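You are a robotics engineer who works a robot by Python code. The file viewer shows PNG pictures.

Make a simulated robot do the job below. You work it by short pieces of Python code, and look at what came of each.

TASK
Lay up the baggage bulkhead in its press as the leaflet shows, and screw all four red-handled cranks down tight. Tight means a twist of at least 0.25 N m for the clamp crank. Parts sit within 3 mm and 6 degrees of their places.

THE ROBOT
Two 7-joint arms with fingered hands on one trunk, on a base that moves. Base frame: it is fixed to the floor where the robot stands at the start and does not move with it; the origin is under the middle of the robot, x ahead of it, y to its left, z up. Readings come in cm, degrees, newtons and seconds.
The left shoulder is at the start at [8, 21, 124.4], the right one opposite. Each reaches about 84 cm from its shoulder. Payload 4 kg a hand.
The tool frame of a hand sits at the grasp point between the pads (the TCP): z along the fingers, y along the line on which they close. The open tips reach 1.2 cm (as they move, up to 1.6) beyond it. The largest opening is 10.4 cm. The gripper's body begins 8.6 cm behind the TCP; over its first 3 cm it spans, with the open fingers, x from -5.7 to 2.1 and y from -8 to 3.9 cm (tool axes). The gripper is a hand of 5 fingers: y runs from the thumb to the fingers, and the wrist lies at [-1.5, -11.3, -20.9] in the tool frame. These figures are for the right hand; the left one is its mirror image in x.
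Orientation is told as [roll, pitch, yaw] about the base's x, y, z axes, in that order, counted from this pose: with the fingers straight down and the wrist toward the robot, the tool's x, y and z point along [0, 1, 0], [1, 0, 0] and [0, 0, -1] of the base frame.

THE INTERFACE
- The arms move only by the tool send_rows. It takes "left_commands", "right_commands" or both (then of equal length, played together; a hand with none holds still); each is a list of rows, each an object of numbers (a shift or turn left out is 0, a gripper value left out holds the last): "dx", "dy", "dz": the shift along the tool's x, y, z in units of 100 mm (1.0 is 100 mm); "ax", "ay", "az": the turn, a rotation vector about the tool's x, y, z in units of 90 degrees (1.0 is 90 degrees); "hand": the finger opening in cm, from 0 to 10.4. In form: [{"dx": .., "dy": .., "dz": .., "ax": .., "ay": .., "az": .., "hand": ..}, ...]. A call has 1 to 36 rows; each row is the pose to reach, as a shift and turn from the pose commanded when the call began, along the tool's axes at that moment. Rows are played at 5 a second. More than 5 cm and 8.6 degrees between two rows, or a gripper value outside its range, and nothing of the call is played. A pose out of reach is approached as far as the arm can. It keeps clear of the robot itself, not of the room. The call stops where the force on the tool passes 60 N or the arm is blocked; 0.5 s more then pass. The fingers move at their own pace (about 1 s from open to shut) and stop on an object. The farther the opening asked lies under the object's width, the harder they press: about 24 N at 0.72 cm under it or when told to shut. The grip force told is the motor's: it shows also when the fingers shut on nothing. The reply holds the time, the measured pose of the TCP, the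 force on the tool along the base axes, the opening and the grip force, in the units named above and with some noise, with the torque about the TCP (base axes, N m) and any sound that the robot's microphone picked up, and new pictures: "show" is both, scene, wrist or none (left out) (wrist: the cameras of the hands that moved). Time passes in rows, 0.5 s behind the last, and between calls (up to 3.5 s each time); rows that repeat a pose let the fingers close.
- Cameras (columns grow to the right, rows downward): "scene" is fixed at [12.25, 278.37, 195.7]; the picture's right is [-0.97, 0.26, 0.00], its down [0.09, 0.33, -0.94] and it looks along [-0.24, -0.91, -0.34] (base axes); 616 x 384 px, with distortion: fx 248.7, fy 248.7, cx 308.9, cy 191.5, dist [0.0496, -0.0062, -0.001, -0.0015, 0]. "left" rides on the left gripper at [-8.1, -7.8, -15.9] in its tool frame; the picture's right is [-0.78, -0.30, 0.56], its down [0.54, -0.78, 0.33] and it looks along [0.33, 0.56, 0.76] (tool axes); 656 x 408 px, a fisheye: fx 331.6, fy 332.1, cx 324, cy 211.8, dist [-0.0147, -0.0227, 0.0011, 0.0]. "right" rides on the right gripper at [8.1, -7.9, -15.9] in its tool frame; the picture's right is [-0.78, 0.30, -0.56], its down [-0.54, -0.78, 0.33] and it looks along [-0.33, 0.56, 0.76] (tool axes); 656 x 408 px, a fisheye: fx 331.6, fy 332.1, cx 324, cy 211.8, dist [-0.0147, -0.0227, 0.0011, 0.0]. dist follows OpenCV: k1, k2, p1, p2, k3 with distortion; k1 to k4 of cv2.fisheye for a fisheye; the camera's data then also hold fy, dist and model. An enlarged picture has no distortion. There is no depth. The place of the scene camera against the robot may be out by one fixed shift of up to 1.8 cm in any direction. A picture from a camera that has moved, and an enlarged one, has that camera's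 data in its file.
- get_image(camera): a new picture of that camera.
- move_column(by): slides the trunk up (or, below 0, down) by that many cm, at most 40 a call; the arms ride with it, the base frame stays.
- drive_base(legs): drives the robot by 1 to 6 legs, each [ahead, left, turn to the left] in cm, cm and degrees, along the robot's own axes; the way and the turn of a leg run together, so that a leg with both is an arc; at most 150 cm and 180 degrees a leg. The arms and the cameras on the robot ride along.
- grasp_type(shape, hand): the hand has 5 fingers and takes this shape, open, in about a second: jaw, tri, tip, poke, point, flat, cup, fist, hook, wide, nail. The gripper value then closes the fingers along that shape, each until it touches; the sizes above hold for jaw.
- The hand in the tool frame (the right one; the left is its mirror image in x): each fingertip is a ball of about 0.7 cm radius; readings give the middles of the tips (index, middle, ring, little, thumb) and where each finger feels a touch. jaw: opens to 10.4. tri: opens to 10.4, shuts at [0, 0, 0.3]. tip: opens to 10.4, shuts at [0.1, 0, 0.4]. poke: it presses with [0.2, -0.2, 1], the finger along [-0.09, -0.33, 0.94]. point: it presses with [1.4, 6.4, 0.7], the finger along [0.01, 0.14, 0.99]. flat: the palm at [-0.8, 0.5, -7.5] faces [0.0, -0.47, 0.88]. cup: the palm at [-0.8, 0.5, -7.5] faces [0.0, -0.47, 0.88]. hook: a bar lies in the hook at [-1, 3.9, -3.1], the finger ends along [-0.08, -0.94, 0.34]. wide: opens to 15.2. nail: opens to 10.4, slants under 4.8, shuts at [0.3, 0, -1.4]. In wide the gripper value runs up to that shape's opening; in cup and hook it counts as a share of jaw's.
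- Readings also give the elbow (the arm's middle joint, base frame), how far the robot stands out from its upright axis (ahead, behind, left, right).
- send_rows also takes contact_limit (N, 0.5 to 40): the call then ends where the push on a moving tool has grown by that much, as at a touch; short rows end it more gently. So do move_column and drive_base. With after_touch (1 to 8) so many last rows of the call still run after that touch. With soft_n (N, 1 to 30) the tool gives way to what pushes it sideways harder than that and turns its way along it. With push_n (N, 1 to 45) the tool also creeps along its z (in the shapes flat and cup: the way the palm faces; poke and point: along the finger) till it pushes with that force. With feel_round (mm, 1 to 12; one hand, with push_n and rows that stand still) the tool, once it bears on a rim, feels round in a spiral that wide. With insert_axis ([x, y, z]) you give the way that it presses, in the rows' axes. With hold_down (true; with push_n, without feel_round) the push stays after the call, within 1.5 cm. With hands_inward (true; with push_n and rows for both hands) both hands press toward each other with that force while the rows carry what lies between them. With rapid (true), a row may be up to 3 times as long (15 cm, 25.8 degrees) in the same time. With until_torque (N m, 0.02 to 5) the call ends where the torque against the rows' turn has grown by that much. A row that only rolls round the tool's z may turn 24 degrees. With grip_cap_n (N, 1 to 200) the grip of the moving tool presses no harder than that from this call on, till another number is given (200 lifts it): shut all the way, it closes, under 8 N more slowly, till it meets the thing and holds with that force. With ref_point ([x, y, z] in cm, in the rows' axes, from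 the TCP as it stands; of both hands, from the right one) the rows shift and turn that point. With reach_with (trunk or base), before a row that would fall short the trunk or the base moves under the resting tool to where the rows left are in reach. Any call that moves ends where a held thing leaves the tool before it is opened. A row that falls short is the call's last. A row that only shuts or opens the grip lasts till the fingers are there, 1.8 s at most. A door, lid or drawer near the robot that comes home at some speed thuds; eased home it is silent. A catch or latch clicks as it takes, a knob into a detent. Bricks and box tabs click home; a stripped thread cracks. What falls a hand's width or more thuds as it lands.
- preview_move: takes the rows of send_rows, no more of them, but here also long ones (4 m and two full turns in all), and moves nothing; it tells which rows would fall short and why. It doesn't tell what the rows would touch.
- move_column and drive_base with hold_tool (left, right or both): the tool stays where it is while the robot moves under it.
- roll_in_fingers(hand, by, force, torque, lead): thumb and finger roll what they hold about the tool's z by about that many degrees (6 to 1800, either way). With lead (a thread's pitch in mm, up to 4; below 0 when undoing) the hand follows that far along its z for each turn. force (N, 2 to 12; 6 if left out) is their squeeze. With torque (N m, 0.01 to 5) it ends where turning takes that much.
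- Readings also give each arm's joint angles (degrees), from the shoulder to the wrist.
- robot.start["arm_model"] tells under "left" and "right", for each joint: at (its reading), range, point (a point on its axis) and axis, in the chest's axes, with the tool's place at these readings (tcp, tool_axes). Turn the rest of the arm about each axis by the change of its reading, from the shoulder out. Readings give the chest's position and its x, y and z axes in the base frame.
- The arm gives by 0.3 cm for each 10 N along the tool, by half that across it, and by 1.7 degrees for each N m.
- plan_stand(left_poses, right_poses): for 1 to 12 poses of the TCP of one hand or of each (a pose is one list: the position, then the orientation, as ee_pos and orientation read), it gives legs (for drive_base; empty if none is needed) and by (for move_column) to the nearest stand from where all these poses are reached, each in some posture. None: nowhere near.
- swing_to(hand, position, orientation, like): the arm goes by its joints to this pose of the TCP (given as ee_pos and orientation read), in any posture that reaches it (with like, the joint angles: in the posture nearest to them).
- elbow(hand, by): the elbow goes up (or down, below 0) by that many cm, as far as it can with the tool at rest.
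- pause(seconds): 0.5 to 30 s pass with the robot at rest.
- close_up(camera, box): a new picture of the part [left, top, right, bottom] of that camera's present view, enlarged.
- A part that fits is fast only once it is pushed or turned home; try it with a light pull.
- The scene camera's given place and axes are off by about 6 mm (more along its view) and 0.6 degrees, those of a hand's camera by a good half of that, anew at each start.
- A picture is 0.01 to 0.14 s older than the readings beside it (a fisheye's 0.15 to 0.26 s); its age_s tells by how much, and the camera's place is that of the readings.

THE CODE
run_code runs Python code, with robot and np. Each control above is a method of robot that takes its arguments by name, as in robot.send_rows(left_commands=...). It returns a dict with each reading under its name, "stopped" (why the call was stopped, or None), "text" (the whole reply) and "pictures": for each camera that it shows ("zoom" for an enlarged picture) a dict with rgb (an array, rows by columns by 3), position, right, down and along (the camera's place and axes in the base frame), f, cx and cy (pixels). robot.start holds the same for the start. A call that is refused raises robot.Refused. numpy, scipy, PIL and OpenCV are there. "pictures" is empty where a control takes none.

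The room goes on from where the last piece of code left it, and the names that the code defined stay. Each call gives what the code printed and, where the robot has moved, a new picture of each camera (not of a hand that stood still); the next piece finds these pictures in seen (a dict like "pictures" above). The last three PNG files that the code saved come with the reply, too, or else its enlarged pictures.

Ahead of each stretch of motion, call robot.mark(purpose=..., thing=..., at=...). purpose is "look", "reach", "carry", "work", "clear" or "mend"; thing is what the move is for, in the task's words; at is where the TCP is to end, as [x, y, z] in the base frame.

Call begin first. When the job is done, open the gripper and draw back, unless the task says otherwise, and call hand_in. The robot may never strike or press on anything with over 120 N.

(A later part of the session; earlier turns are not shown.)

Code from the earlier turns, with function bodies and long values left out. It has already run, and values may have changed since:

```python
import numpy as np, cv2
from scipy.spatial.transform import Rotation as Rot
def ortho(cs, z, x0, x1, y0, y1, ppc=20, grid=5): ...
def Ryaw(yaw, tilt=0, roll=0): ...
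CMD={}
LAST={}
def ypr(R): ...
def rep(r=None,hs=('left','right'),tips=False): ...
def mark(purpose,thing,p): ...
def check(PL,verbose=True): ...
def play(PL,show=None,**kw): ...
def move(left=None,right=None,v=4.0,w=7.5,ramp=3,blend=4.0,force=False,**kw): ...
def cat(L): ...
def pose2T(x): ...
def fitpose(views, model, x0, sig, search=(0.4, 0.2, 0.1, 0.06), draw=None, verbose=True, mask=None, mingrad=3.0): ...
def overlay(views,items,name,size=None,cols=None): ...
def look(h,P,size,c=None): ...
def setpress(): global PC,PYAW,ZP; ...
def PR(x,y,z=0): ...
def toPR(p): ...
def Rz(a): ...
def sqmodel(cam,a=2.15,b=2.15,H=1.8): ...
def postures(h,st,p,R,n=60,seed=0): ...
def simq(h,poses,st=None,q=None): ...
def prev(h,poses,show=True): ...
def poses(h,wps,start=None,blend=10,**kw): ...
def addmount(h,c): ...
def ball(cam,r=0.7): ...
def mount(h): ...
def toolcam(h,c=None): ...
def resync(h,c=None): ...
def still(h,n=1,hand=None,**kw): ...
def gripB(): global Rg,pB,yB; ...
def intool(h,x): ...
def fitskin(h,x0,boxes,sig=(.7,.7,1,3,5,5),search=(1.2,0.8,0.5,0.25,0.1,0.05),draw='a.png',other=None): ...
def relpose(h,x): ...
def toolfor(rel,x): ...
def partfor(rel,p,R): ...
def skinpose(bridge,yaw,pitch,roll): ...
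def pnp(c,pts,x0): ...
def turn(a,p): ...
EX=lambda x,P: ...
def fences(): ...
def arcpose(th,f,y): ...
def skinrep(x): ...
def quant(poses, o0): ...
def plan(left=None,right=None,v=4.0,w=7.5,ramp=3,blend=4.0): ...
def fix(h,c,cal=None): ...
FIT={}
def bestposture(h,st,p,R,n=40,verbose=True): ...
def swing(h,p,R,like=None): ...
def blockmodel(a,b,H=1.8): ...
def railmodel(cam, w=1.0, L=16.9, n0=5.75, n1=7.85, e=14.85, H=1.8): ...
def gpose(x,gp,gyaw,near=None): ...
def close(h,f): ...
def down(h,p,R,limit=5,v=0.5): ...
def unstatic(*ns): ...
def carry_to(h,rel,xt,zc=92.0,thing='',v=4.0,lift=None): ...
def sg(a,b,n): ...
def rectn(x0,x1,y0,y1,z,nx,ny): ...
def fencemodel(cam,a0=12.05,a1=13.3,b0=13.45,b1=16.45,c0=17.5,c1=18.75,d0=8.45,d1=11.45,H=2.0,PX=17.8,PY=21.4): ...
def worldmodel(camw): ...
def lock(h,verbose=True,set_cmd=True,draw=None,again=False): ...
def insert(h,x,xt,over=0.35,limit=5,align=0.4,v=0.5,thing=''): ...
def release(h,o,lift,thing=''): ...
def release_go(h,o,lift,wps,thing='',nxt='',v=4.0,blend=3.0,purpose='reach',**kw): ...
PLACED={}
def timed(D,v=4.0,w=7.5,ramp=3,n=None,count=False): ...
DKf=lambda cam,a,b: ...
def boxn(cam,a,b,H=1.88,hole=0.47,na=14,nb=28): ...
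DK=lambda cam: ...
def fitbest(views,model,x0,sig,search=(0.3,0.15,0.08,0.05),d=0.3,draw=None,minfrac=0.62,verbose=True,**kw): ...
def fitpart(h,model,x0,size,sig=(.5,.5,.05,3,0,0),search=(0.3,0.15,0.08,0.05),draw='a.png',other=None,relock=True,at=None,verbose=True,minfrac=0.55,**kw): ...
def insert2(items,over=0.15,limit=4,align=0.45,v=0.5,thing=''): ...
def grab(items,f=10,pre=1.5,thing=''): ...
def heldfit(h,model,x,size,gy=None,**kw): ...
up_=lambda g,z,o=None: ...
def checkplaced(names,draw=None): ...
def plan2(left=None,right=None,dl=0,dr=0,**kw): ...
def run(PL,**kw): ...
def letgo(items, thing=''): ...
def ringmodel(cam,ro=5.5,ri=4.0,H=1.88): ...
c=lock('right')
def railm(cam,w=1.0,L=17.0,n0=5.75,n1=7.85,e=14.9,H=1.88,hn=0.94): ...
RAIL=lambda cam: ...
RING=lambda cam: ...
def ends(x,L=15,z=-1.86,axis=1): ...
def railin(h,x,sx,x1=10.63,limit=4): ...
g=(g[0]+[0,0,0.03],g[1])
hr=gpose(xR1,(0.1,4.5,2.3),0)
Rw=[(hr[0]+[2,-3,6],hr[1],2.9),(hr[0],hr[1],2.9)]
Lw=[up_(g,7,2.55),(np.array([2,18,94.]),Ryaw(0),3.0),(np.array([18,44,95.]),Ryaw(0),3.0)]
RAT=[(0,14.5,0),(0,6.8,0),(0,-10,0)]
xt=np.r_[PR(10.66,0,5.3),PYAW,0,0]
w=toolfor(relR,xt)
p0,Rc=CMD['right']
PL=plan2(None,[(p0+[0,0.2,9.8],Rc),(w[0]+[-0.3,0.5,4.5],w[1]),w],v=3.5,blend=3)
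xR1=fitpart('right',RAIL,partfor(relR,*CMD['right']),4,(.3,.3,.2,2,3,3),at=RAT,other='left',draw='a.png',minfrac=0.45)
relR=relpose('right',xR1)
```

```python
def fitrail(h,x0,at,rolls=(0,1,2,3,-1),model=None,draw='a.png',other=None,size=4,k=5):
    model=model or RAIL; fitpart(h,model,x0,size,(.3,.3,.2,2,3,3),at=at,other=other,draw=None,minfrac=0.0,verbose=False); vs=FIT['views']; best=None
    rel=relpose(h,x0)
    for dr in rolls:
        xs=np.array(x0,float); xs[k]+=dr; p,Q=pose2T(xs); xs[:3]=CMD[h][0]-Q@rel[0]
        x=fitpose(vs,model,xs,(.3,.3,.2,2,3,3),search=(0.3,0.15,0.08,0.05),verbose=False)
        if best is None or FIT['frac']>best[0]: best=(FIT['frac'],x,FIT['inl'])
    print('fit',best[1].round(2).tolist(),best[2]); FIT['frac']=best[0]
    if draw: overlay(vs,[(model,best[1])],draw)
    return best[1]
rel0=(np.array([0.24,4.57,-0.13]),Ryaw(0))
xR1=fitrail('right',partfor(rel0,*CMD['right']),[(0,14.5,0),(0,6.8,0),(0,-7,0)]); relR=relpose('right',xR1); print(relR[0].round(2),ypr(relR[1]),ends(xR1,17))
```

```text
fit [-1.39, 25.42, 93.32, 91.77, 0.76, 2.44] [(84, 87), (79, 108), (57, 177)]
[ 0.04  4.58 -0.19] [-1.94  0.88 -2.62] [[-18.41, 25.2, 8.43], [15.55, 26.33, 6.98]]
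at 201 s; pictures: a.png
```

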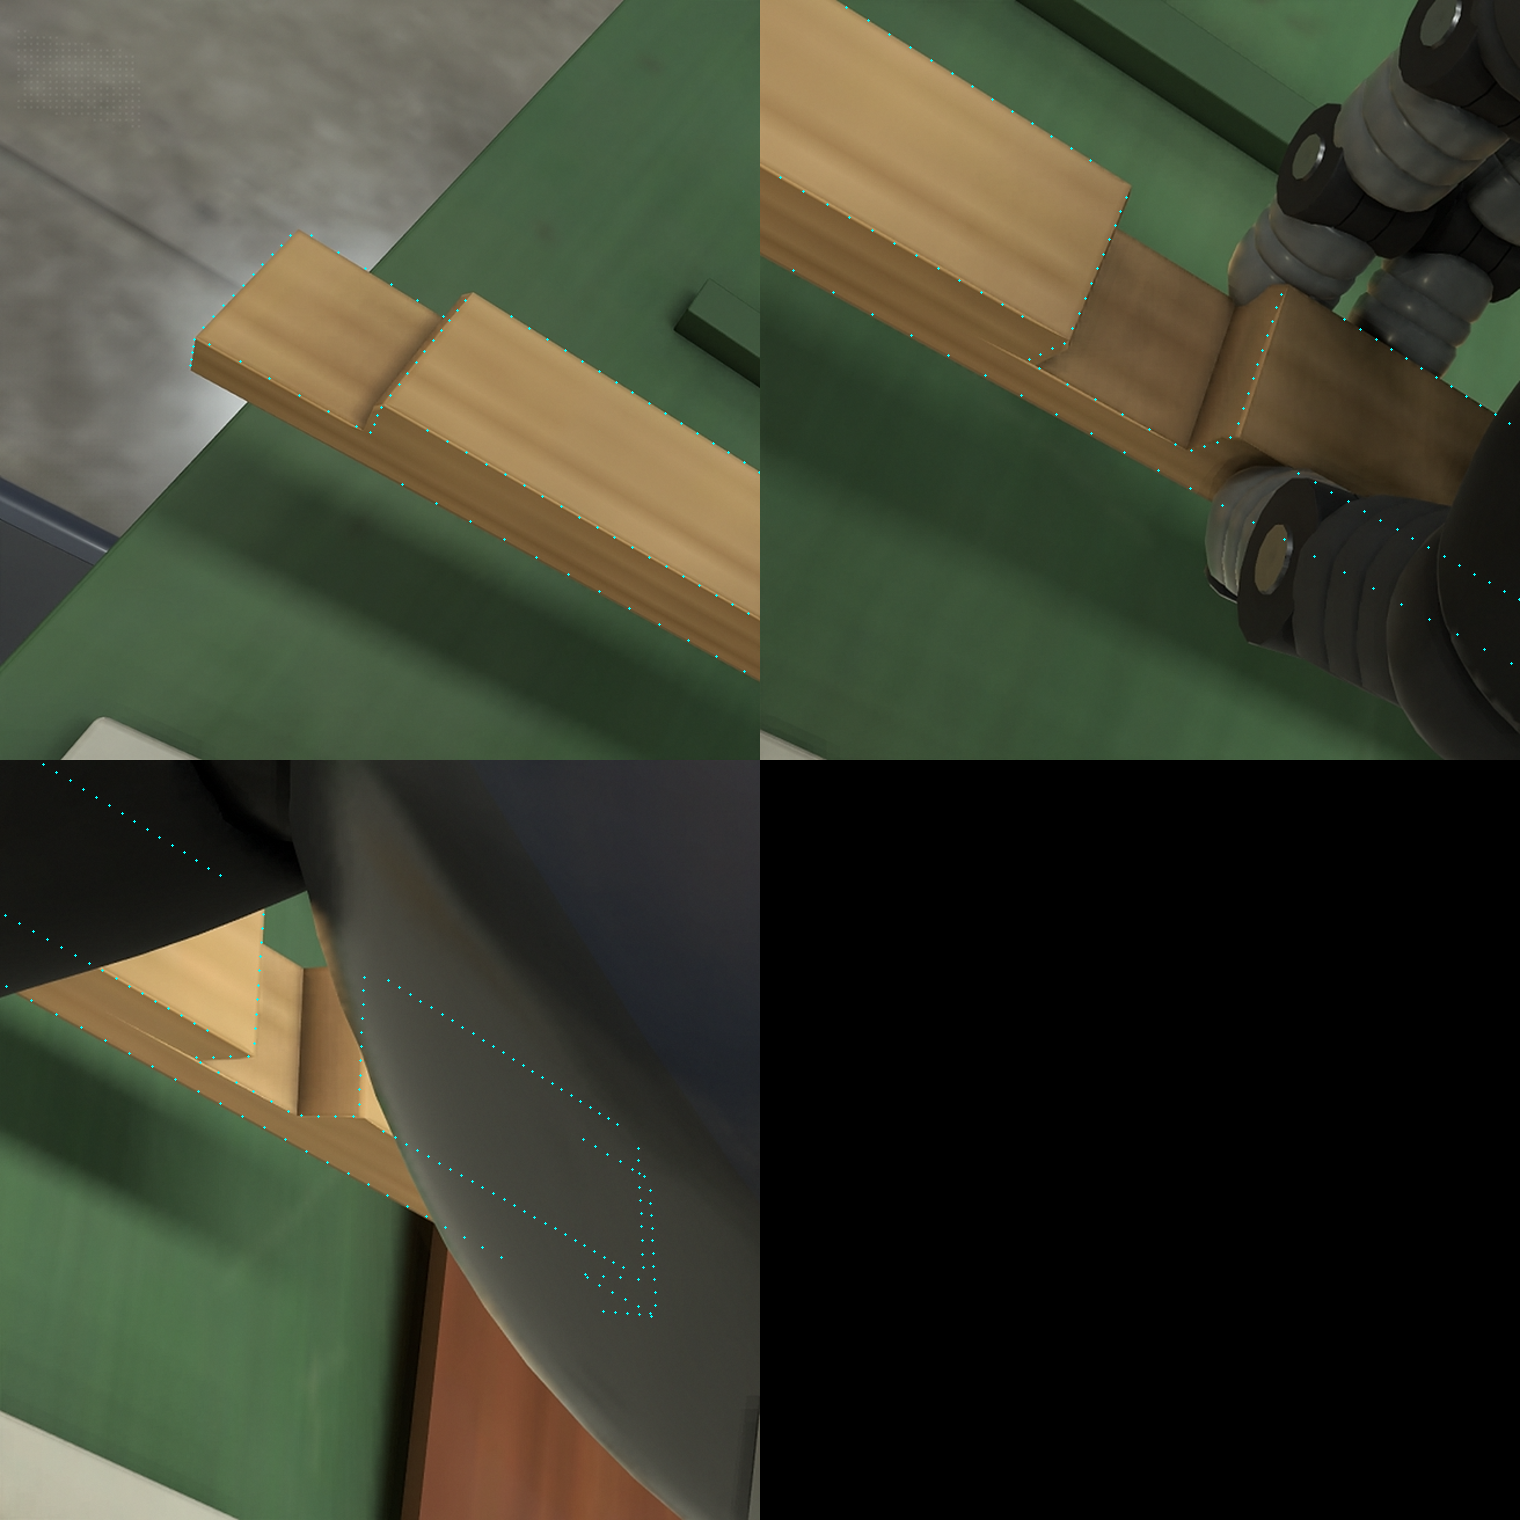

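```python
xt=np.r_[PR(10.64,0,4.9),PYAW,0,0]; w=toolfor(relR,xt)
xa=xR1.copy(); xa[3]-=8; xa[4:6]=0; xa[:3]+=[1,-2,0.2]
mark('carry','rail',w[0])
r=move(right=[toolfor(relR,xa),(w[0]+[-0.3,0.3,4.7],w[1]),w],v=3.5,blend=2.5)
xR1=fitrail('right',partfor(relR,*CMD['right']),[(0,14.5,0),(0,6.8,0),(0,-7,0)],rolls=(0,1,-1),other='left'); relR=relpose('right',xR1); print(relR[0].round(2),ypr(relR[1]),xR1[3]-PYAW,ends(xR1))
checkplaced(['S4'])
```

```text
> right_touch: [[1.04, 0.93, 0.39], [-0.87, 0.86, 0.4], -, -, [0.1, -1.14, 0.28]]
  > right joints allow a turn about the tool's z of: [70.0, -40.0]
t 205.3 stand [-34.84  15.06   0.1  134.16]
right p [10.64  4.41 88.42] ypr [-2.   0.7 -2.6] | meas-cmd [ 0.06  0.24 -0.05] [0.  0.2 0.1]
    F [ 0.1 -0.3 -0.5] T [ 0.06 -0.    0.  ] open 1.33 grip 16.2 tri elbow [-31.   2. 106.] q [ 79. -17. -85.  95. -24. -56.   8.]
fit [10.4, -0.17, 88.66, -1.3, 0.24, 1.47] [(83, 92), (70, 114), (64, 176)]
[ 0.13  4.57 -0.24] [-0.75  0.89 -4.11] -1.1212731150020285 [[10.81, 15.28, 3.43], [10.22, -14.71, 2.66]]
S4 [ 7.3  12.75  2.25] yaw -0.59 frac 0.93 1
at 205 s; pictures: scene, right, a.png
```

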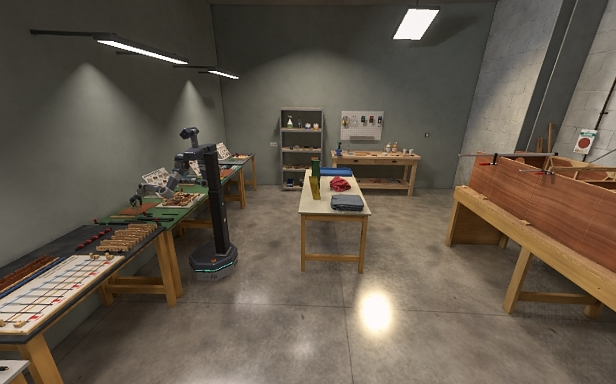

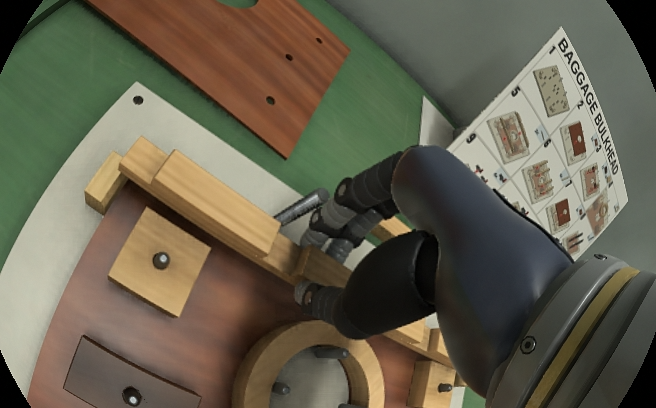

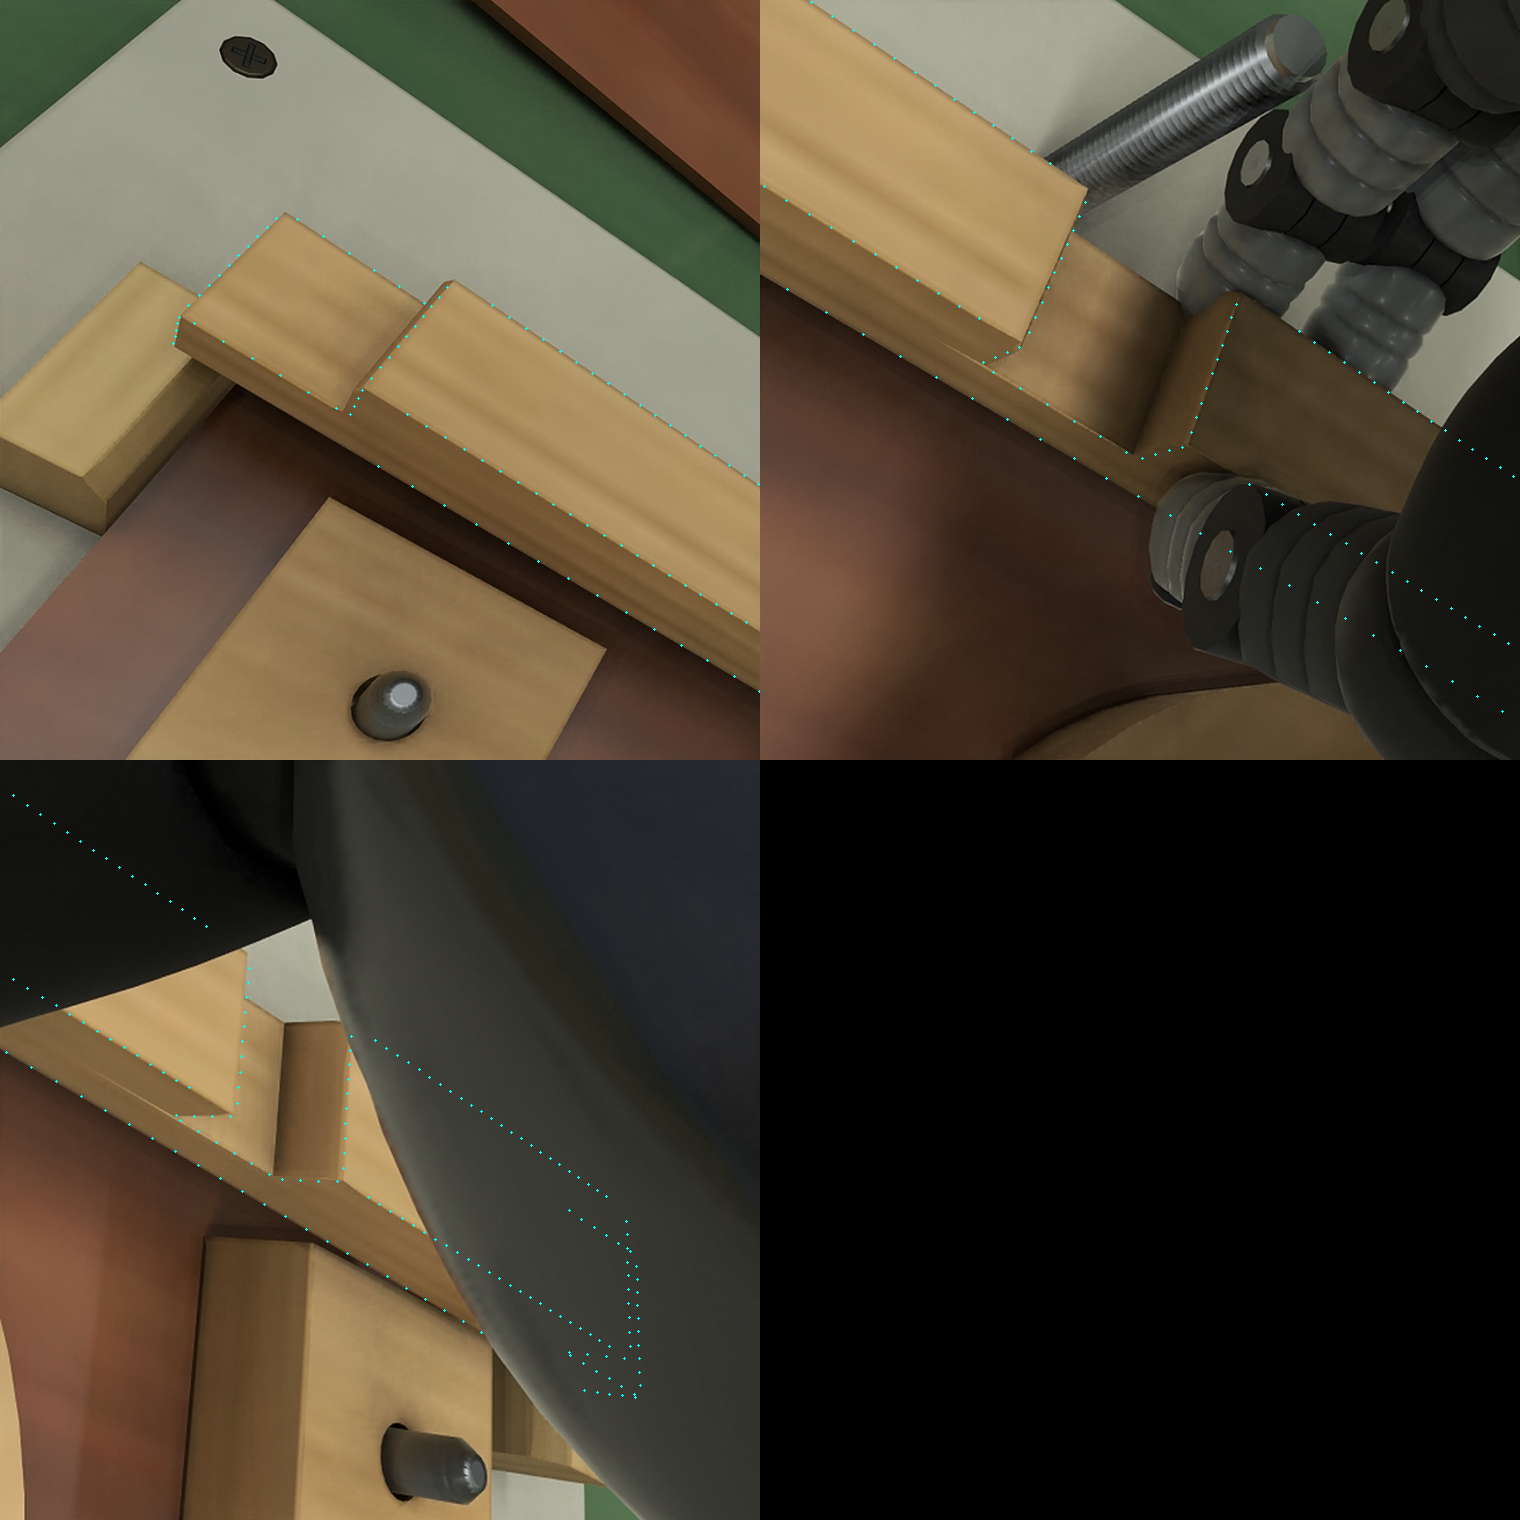

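```python
g=toolfor(relR,np.r_[PR(10.68,-0.03,4.75),PYAW+0.35,0,0.6]); mark('carry','rail',g[0])
r=move(right=[g],v=1,w=1.2,ramp=1)
xR1=fitrail('right',partfor(relR,*CMD['right']),[(0,14.5,0),(0,6.8,0),(0,-7,0)],rolls=(0,0.7,-0.7)); relR=relpose('right',xR1); print(relR[0].round(2),ypr(relR[1]),xR1[3]-PYAW,ends(xR1))
```

```text
> right_touch: [[0.99, 0.9, 0.43], [-0.89, 0.94, 0.44], -, -, [0.07, -1.07, 0.24]]
  > right joints allow a turn about the tool's z of: [80.0, -40.0]
t 206.2 stand [-34.84  15.06   0.1  134.16]
right p [10.83  4.23 88.26] ypr [-0.6  0.9 -3.5] | meas-cmd [ 0.15  0.1  -0.05] [ 0. -0. -0.]
    F [ 0.8  0.2 -0.6] T [0.02 0.02 0.  ] open 1.33 grip 16.0 tri elbow [-31.   2. 105.] q [ 78. -16. -84.  95. -24. -56.   7.]
fit [10.6, -0.44, 88.51, 0.26, -0.04, 1.21] [(75, 92), (74, 114), (74, 182)]
[ 0.15  4.55 -0.27] [-0.97  0.92 -4.68] 0.42987612668805053 [[10.6, 15.0, 3.22], [10.83, -14.99, 2.58]]
at 206 s; pictures: scene, a.png
```

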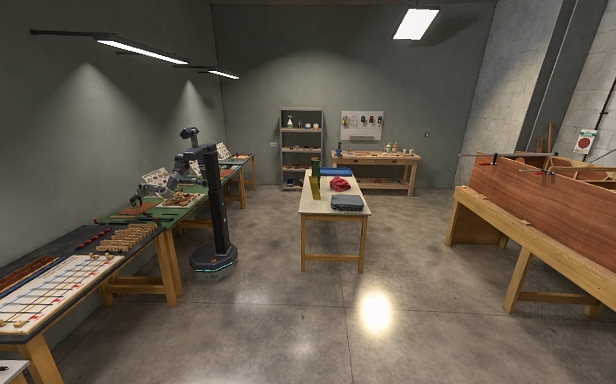

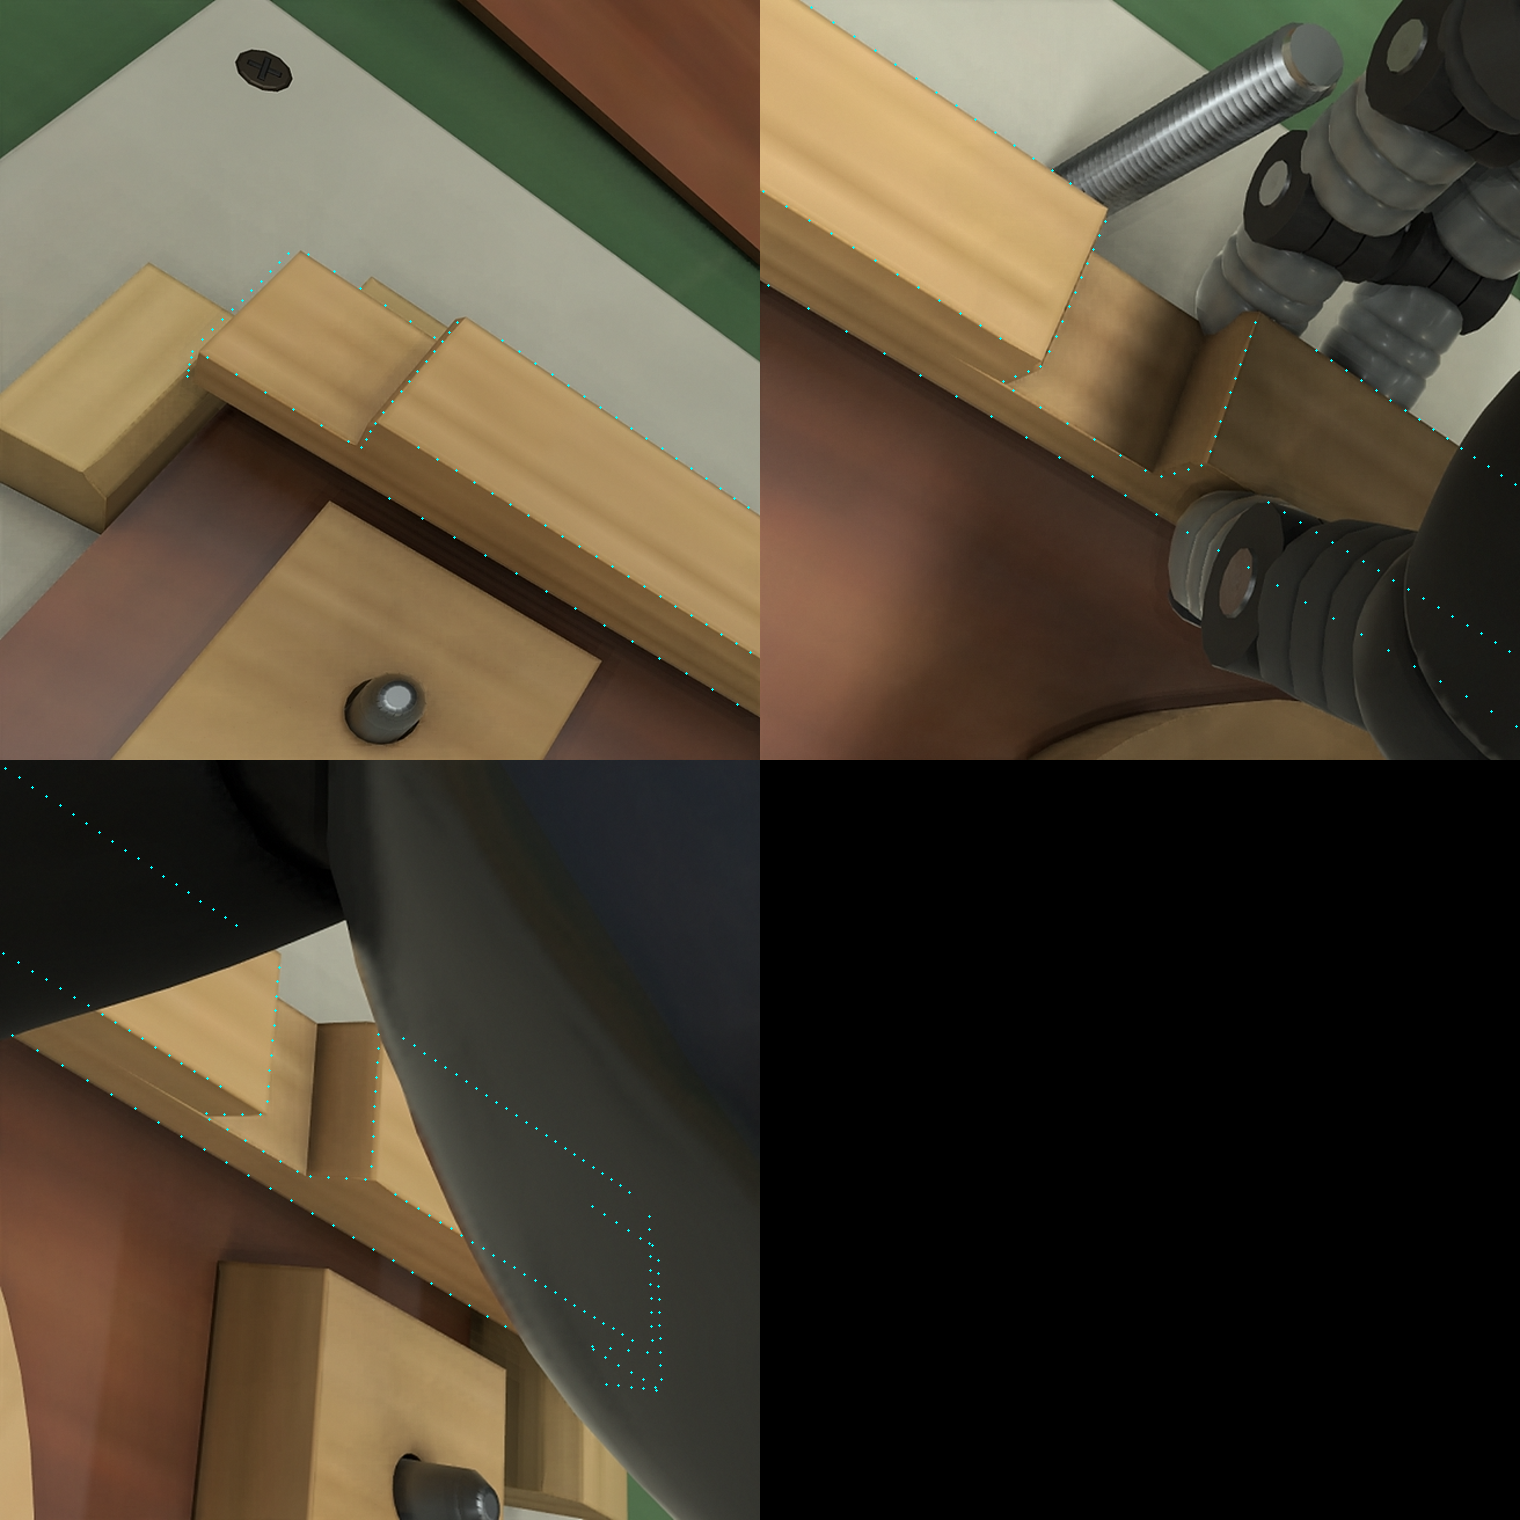

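```python
def railc(cam,w=1.0,L=17.0,n0=5.76,n1=7.84,e=14.95,H=1.88,hn=0.94,c=0.1):
    Ls=[]
    for x in (-w,w):
        for y0,y1,n in ((-n0,n0,30),(n1,e,18),(-e,-n1,18)): Ls.append(sg([x,y0,0],[x,y1,0],n))
        for s in (1,-1): Ls.append(sg([x,s*e,-hn],[x,s*L,-hn],6))
    sx=np.sign(cam[0]) if abs(cam[0])>2.5 else 0
    for s in (1,-1):
        Ls.append(sg([-w,s*L,-hn],[w,s*L,-hn],12))
        for y,nrm in ((s*n0,s),(s*n1,-s),(s*e,s)):
            d=(cam[1]-y)*nrm
            if d>1.0:
                Ls.append(sg([-w,y,-hn],[w,y,-hn],12)); Ls.append(sg([-w,y-nrm*c,0],[w,y-nrm*c,0],5))
                if sx: Ls.append(sg([sx*w,y,-c],[sx*w,y,-hn],4)); Ls.append(sg([-sx*w,y,-c],[-sx*w,y,-hn],4))
            elif -d>cam[2]: Ls.append(sg([-w,y-nrm*c,0],[w,y-nrm*c,0],12))
            else: Ls.append(sg([-w,y,-c],[w,y,-c],12))
        if sx: Ls.append(sg([sx*w,s*n0,-hn],[sx*w,s*n1,-hn],6)); Ls.append(sg([sx*w,s*L,-hn],[sx*w,s*L,-H],6))
    if sx: Ls.append(sg([sx*w,-L,-H],[sx*w,L,-H],50))
    return cat(Ls)
RAIL=lambda cam:railc(cam)
vs=FIT['views']
for dy,dr in ((0,0),(-0.1,0),(-0.1,-0.5),(-0.1,0.5),(0.1,0)):
    xs=xR1.copy(); xs[1]+=dy; xs[5]+=dr; x=fitpose(vs,RAIL,xs,(.3,.3,.2,2,3,3),search=(0.2,0.12,0.08,0.05)); print('   ',ends(x))
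x=fitbest(vs,RAIL,x,(.3,.3,.2,2,3,3),search=(0.2,0.1,0.05),d=0.1,minfrac=0.9,draw='a.png'); print(ends(x))
```

```text
fit [10.61, -0.42, 88.49, -0.05, -0.21, 0.55] inliers [(76, 81), (67, 106), (73, 167)]
    [[10.71, 15.0, 3.02], [10.77, -15.0, 2.73]]
fit [10.61, -0.42, 88.49, -0.05, -0.21, 0.55] inliers [(76, 81), (67, 106), (73, 167)]
    [[10.71, 15.0, 3.02], [10.77, -15.0, 2.73]]
fit [10.61, -0.42, 88.49, -0.05, -0.21, 0.55] inliers [(76, 81), (67, 106), (73, 167)]
    [[10.71, 15.0, 3.02], [10.77, -15.0, 2.73]]
fit [10.6, -0.47, 88.5, 0.14, -0.24, 0.96] inliers [(70, 80), (59, 106), (75, 167)]
    [[10.65, 14.96, 3.14], [10.81, -15.03, 2.64]]
fit [10.61, -0.42, 88.49, -0.05, -0.21, 0.55] inliers [(76, 81), (67, 106), (73, 167)]
    [[10.71, 15.0, 3.02], [10.77, -15.0, 2.73]]
fit [10.61, -0.42, 88.49, -0.04, -0.22, 0.57] inliers [(77, 81), (67, 106), (73, 167)]
[[10.7, 15.0, 3.03], [10.77, -15.0, 2.73]]
at 206 s; pictures: a.png
```

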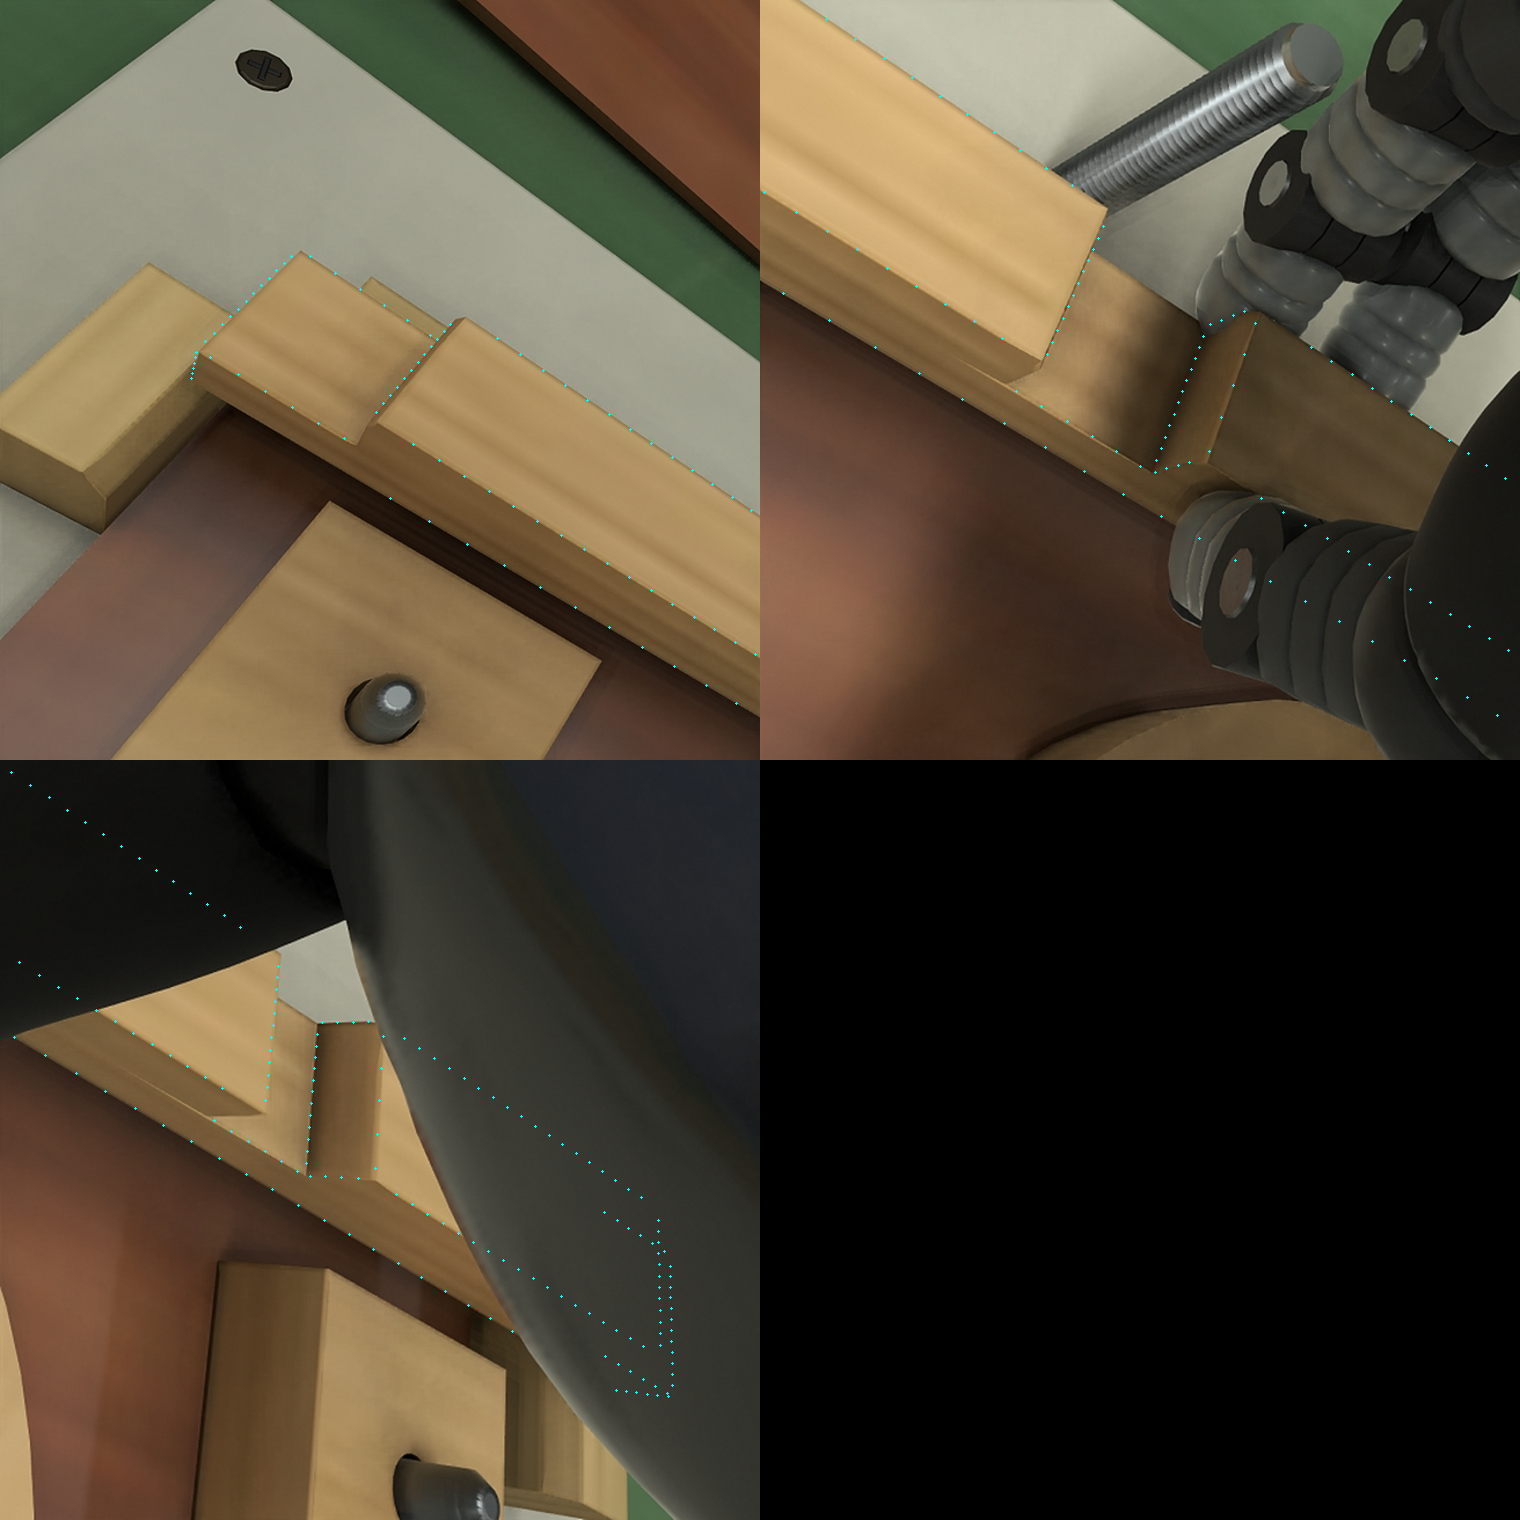

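```python
xR1=x; relR=relpose('right',xR1)
def T_(xx,z,dr):
    p,R=toolfor(relR,np.r_[PR(xx,0,z),xR1[3]-0.05,0,0.4]); return (p,Rot.from_euler('x',dr,degrees=True).as_matrix()@R,0.0)
ps=[T_(10.66,4.62,0),T_(10.65,4.3,0),T_(10.63,4.0,0),T_(10.54,3.7,0.2),T_(10.5,3.3,0.8),T_(10.5,2.85,1.5),T_(10.5,2.45,2.1),T_(10.5,2.1,2.5)]
mark('carry','rail',ps[-1][0]); r=play({'right':ps},contact_limit=5); rep(r,('right',))
xR1=fitrail('right',np.r_[PR(10.5,0,2.28),PYAW,0,0],[(0,14.5,0),(0,6.8,0),(0,-7,0)],rolls=(0,0.7,-0.7)); print(relpose('right',xR1)[0].round(2),xR1[3]-PYAW,ends(xR1))
```

```text
STOPPED: stopped in row 8 (right hand): the force on the tool changed by as much as was asked; the commanded pose now lies on the row's line, as far along as the tool got
  > right_touch: [[0.86, 0.86, 0.39], [-0.84, 0.88, 0.4], -, -, [0.1, -1.1, 0.32]]
  > right joints allow a turn about the tool's z of: [70.0, -210.0]
  > stopped in row 8 (right hand): the force on the tool changed by as much as was asked; the commanded pose now lies on the row's line, as far along as the tool got
t 208.5 stand [-34.84  15.06   0.1  134.19]
right p [10.52  4.12 86.04] ypr [-0.5  1.1 -1.4] | meas-cmd [0. 0. 0.] [0. 0. 0.]
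    F [-1.  -2.4 -1.6] T [ 0.08 -0.02 -0.06] open 1.33 grip 16.1 tri elbow [-31.   1. 105.] q [ 74. -15. -79.  92. -20. -51.   7.]
fit [10.34, -0.46, 86.12, -0.19, -0.28, 0.4] [(71, 79), (74, 102), (59, 167)]
[ 0.12  4.53 -0.18] -0.010641204453676223 [[10.47, 14.95, 0.61], [10.47, -15.04, 0.4]]
at 208 s; pictures: scene, right, a.png
```

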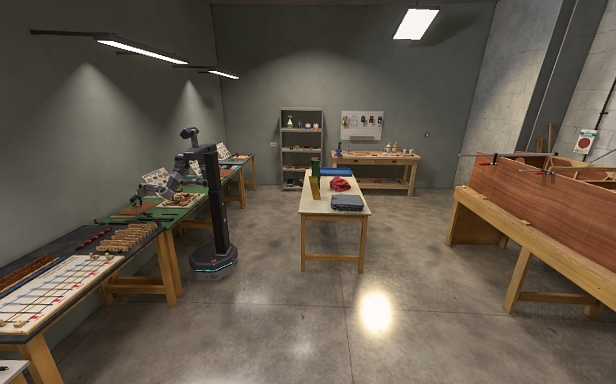

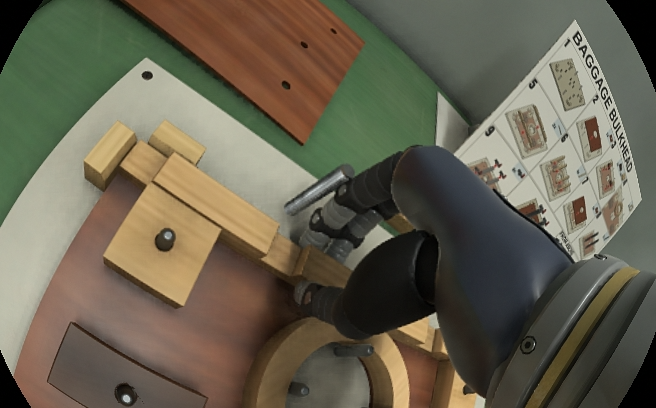

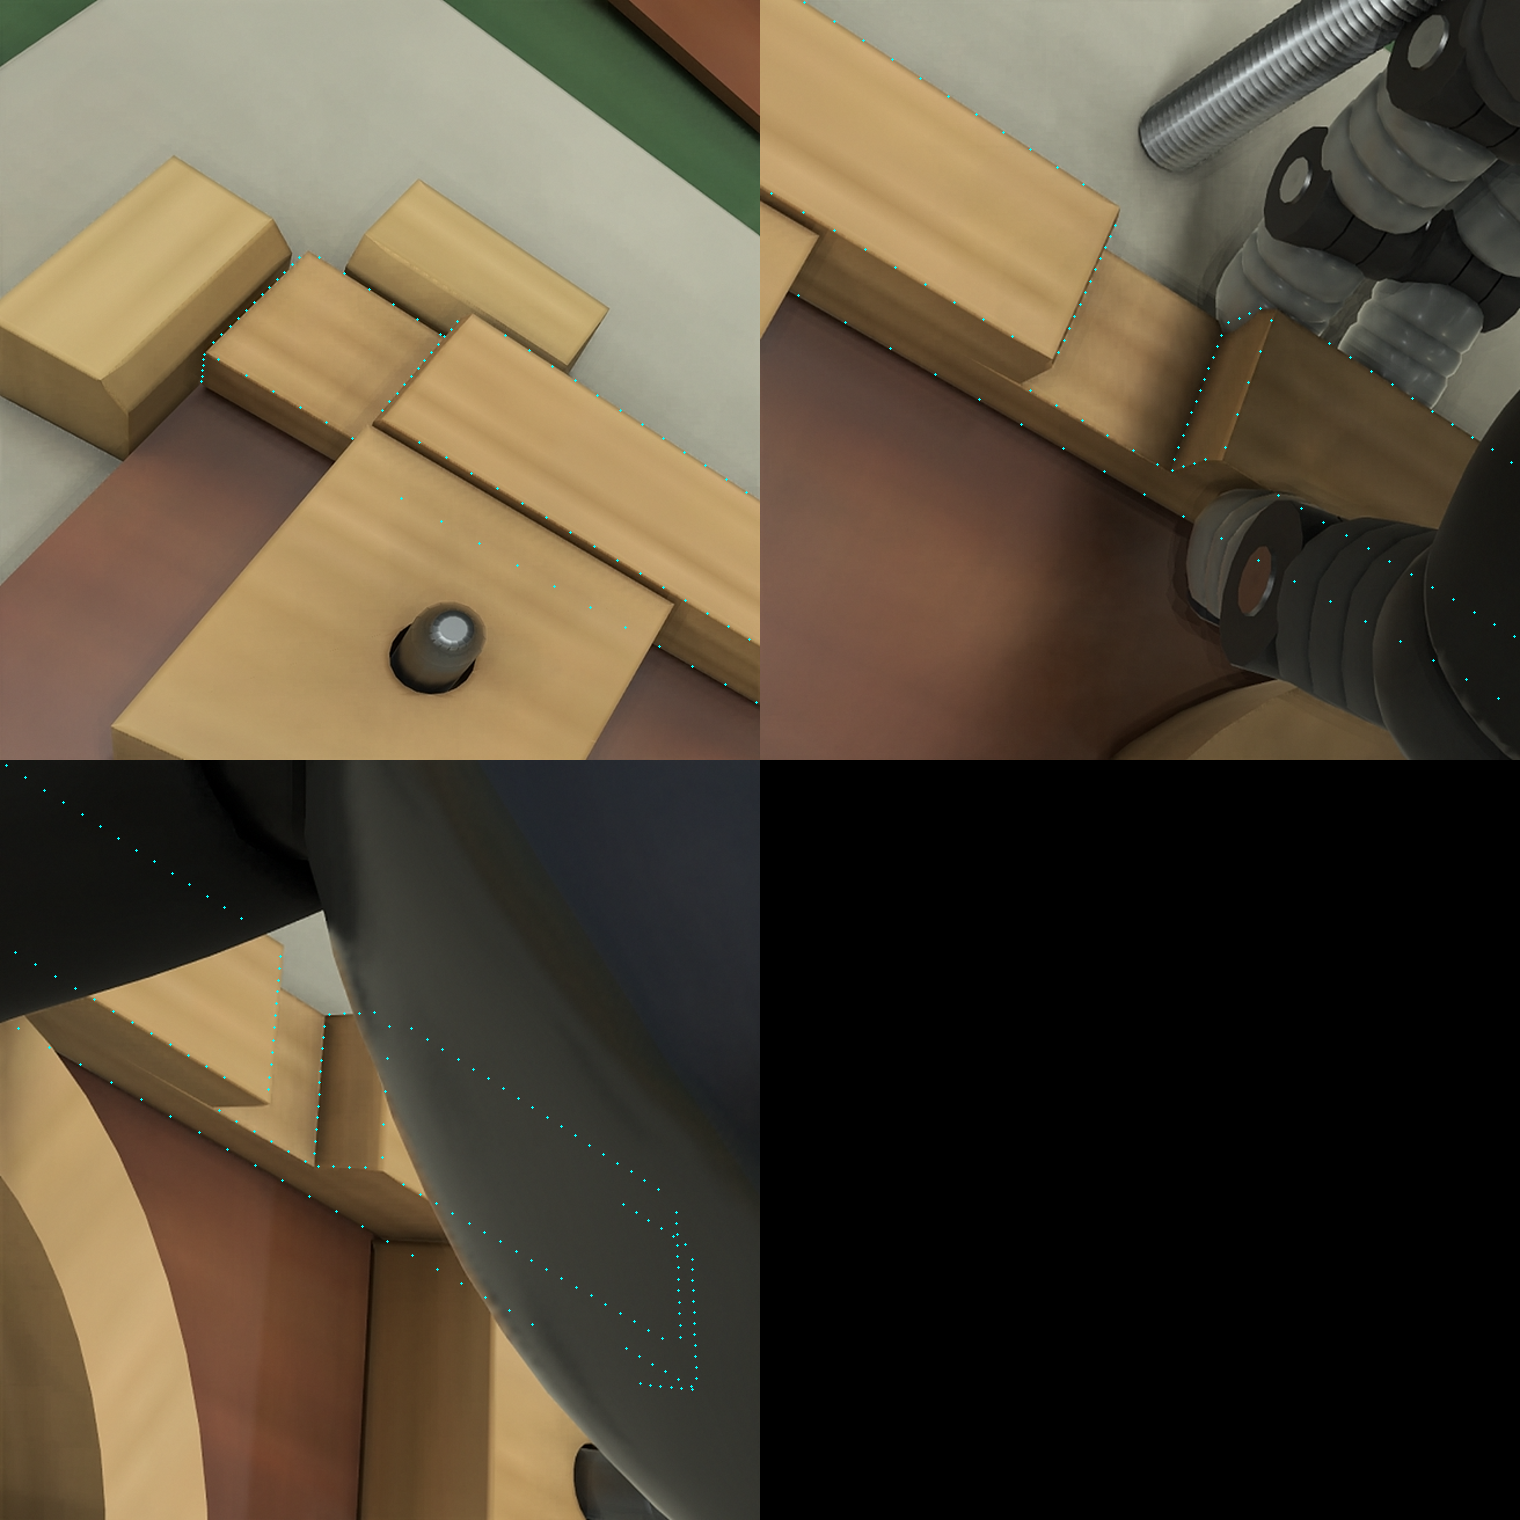

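```python
p0,Rc=CMD['right']; Rc=Rot.from_euler('x',0.6,degrees=True).as_matrix()@Rc
mark('clear','rail',p0+[0,0,3])
r=play({'right':[(p0+[0,-0.05,-0.1],Rc,1.45),(p0+[0,-0.08,-0.1],Rc,1.9),(p0+[0,-0.15,0.1],Rc,2.4),(p0+[0,-0.25,0.8],Rc,2.4)]}); assert not r['stopped']
PLACED['Rf']=np.r_[PR(10.5,0,2.28),PYAW,0,0]
hv=np.array([21.1,-14.5,86.4]); mark('reach','cross piece',hv)
r=move(right=[(p0+[-0.1,-0.5,7.2],Rc,2.4),(np.array([18.5,-11.5,93.0]),Ryaw(0),2.8),(hv+[0,0,3],Ryaw(0),2.8),(hv,Ryaw(0),2.8)],v=3.5,blend=2.0)
c=lock('right'); vs=[look('right',[22,yy,83.85],6.5,c) for yy in (0,-9,-22)]
ortho(vs,83.85,15,32,-30,4,ppc=35).save('b.png')
```

```text
PREVIEW: right hand would fall short: row 5, 6, 7, 8, 9, 10, 11, 12, 13 (row 5: joint 1 at its end (1 is at the shoulder); short by 1.1 cm and 0.0 degrees; another posture of the arm reaches the last pose; with reach_with the robot looks for a place from which the rows are in reach)
right fingertips at the last pose, as now bent (base frame): [[100.6, -40.8, 86.1], [99.9, -42.5, 86.1], [97.3, -43.4, 93.0], [96.9, -44.5, 93.7], [96.3, -40.5, 86.2]]
Traceback (most recent call last):
  File "code123", line 6, in <module>
    r=move(right=[(p0+[-0.1,-0.5,7.2],Rc,2.4),(np.array([18.5,-11.5,93.0]),Ryaw(0),2.8),(hv+[0,0,3],Ryaw(0),2.8),(hv,Ryaw(0),2.8)],v=3.5,blend=2.0)
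RuntimeError: preview failed
at 210 s; pictures: scene, right
```

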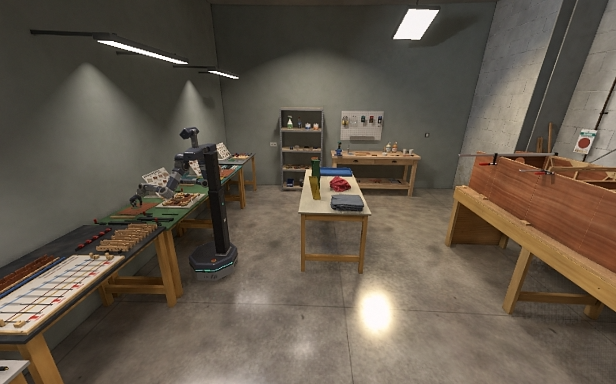

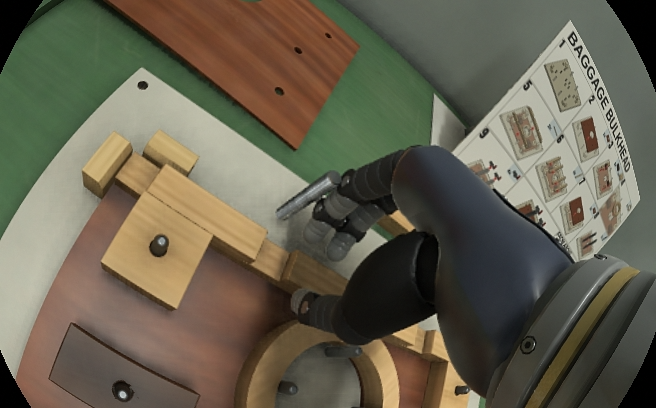

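```python
p1=CMD['right'][0]; print(LAST['right_joint angles'])
C=[[(p1+[0,0,6.4],Rc,2.4),(np.array([20,-1,93.0]),Ryaw(0),2.8),(hv+[0,1,3],Ryaw(0),2.8),(hv,Ryaw(0),2.8)],
   [(p1+[0,0,6.4],Rc,2.4),(np.array([18,-1,93.0]),Ryaw(10),2.8),(hv+[0,1,3],Ryaw(5),2.8),(hv,Ryaw(0),2.8)],
   [(p1+[0,0,6.4],Rc,2.4),(np.array([22,1,93.0]),Ryaw(0),2.8),(hv+[0.5,1,3],Ryaw(0),2.8),(hv,Ryaw(0),2.8)]]
for wp in C:
    ps=poses('right',wp,v=3.5,blend=3); print(simq('right',ps)[::2].round()); prev('right',ps)
```

```text
[74.0, -14.5, -79.5, 93.6, -19.1, -53.1, 6.6]
[[ -31.    1.  105.   35.    0.   72.  -15.  -77.   96.  -19.  -55.    6.]
 [ -29.    1.  105.   15.    0.   92.  -14.  -98.  101.  -17.  -65.    4.]
 [ -26.    5.  106.    0.    8.  107.  -21. -102.   92.  -16.  -68.  -11.]
 [ -27.   -1.  105.    0.   18.  107.   -9. -102.   90.   -3.  -78.  -10.]
 [ -28.   -3.  104.    0.   22.  107.   -5. -101.   88.    5.  -80.  -19.]
 [ -29.   -7.  104.    0.   24.  107.    3. -101.   84.   15.  -76.  -15.]
 [ -29.   -6.  104.    0.   24.  107.    0. -101.   83.   14.  -74.  -20.]]
['right hand would fall short: row 5, 6, 7, 8, 9, 10, 11, 12, 13 (row 5: joint 1 at its end (1 is at the shoulder); short by 3.3 cm and 0.0 degrees; another posture of the arm reaches the last pose; with reach_with the robot looks for a place from which the rows are in reach)']
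[[ -31.    1.  105.   35.    0.   72.  -15.  -77.   96.  -19.  -55.    6.]
 [ -29.    1.  105.   17.    0.   90.  -13.  -96.  102.  -15.  -65.    2.]
 [ -27.    2.  105.    0.    9.  107.  -15. -102.   94.   -4.  -72.  -18.]
 [ -28.   -3.  104.    0.   18.  107.   -5. -101.   91.    8.  -81.  -18.]
 [ -28.   -4.  104.    0.   24.  107.   -2.  -99.   89.   14.  -85.  -23.]
 [ -29.   -6.  104.    0.   25.  107.    1.  -99.   85.   17.  -80.  -19.]
 [ -29.   -7.  104.    0.   24.  107.    3.  -99.   83.   18.  -76.  -15.]]
['right hand would fall short: row 5, 6, 7, 8, 9, 10, 11, 12, 13 (row 5: joint 1 at its end (1 is at the shoulder); short by 3.3 cm and 3.0 degrees; another posture of the arm reaches the last pose; with reach_with the robot looks for a place from which the rows are in reach)']
[[ -31.    1.  105.   35.    0.   72.  -15.  -77.   96.  -19.  -55.    6.]
 [ -29.    1.  105.   15.    0.   92.  -14.  -98.  101.  -17.  -65.    4.]
 [ -25.    5.  106.    0.    8.  107.  -23. -104.   90.  -19.  -67.   -8.]
 [ -27.    1.  105.    0.   19.  107.  -14. -104.   88.  -10.  -77.  -10.]
 [ -29.   -7.  104.    0.   24.  107.    2. -104.   89.    7.  -83.   -5.]
 [ -27.   -0.  105.    0.   24.  107.  -11. -101.   85.    1.  -78.  -28.]
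 [ -29.   -6.  104.    0.   24.  107.    1. -101.   83.   14.  -74.  -20.]]
['right hand would fall short: row 5, 6, 7, 8, 9, 10, 11, 12, 13, 14 (row 5: joint 1 at its end (1 is at the shoulder); short by 2.9 cm and 0.0 degrees; another posture of the arm reaches the last pose; with reach_with the robot looks for a place from which the rows are in reach)']
at 210 s; pictures: scene
```

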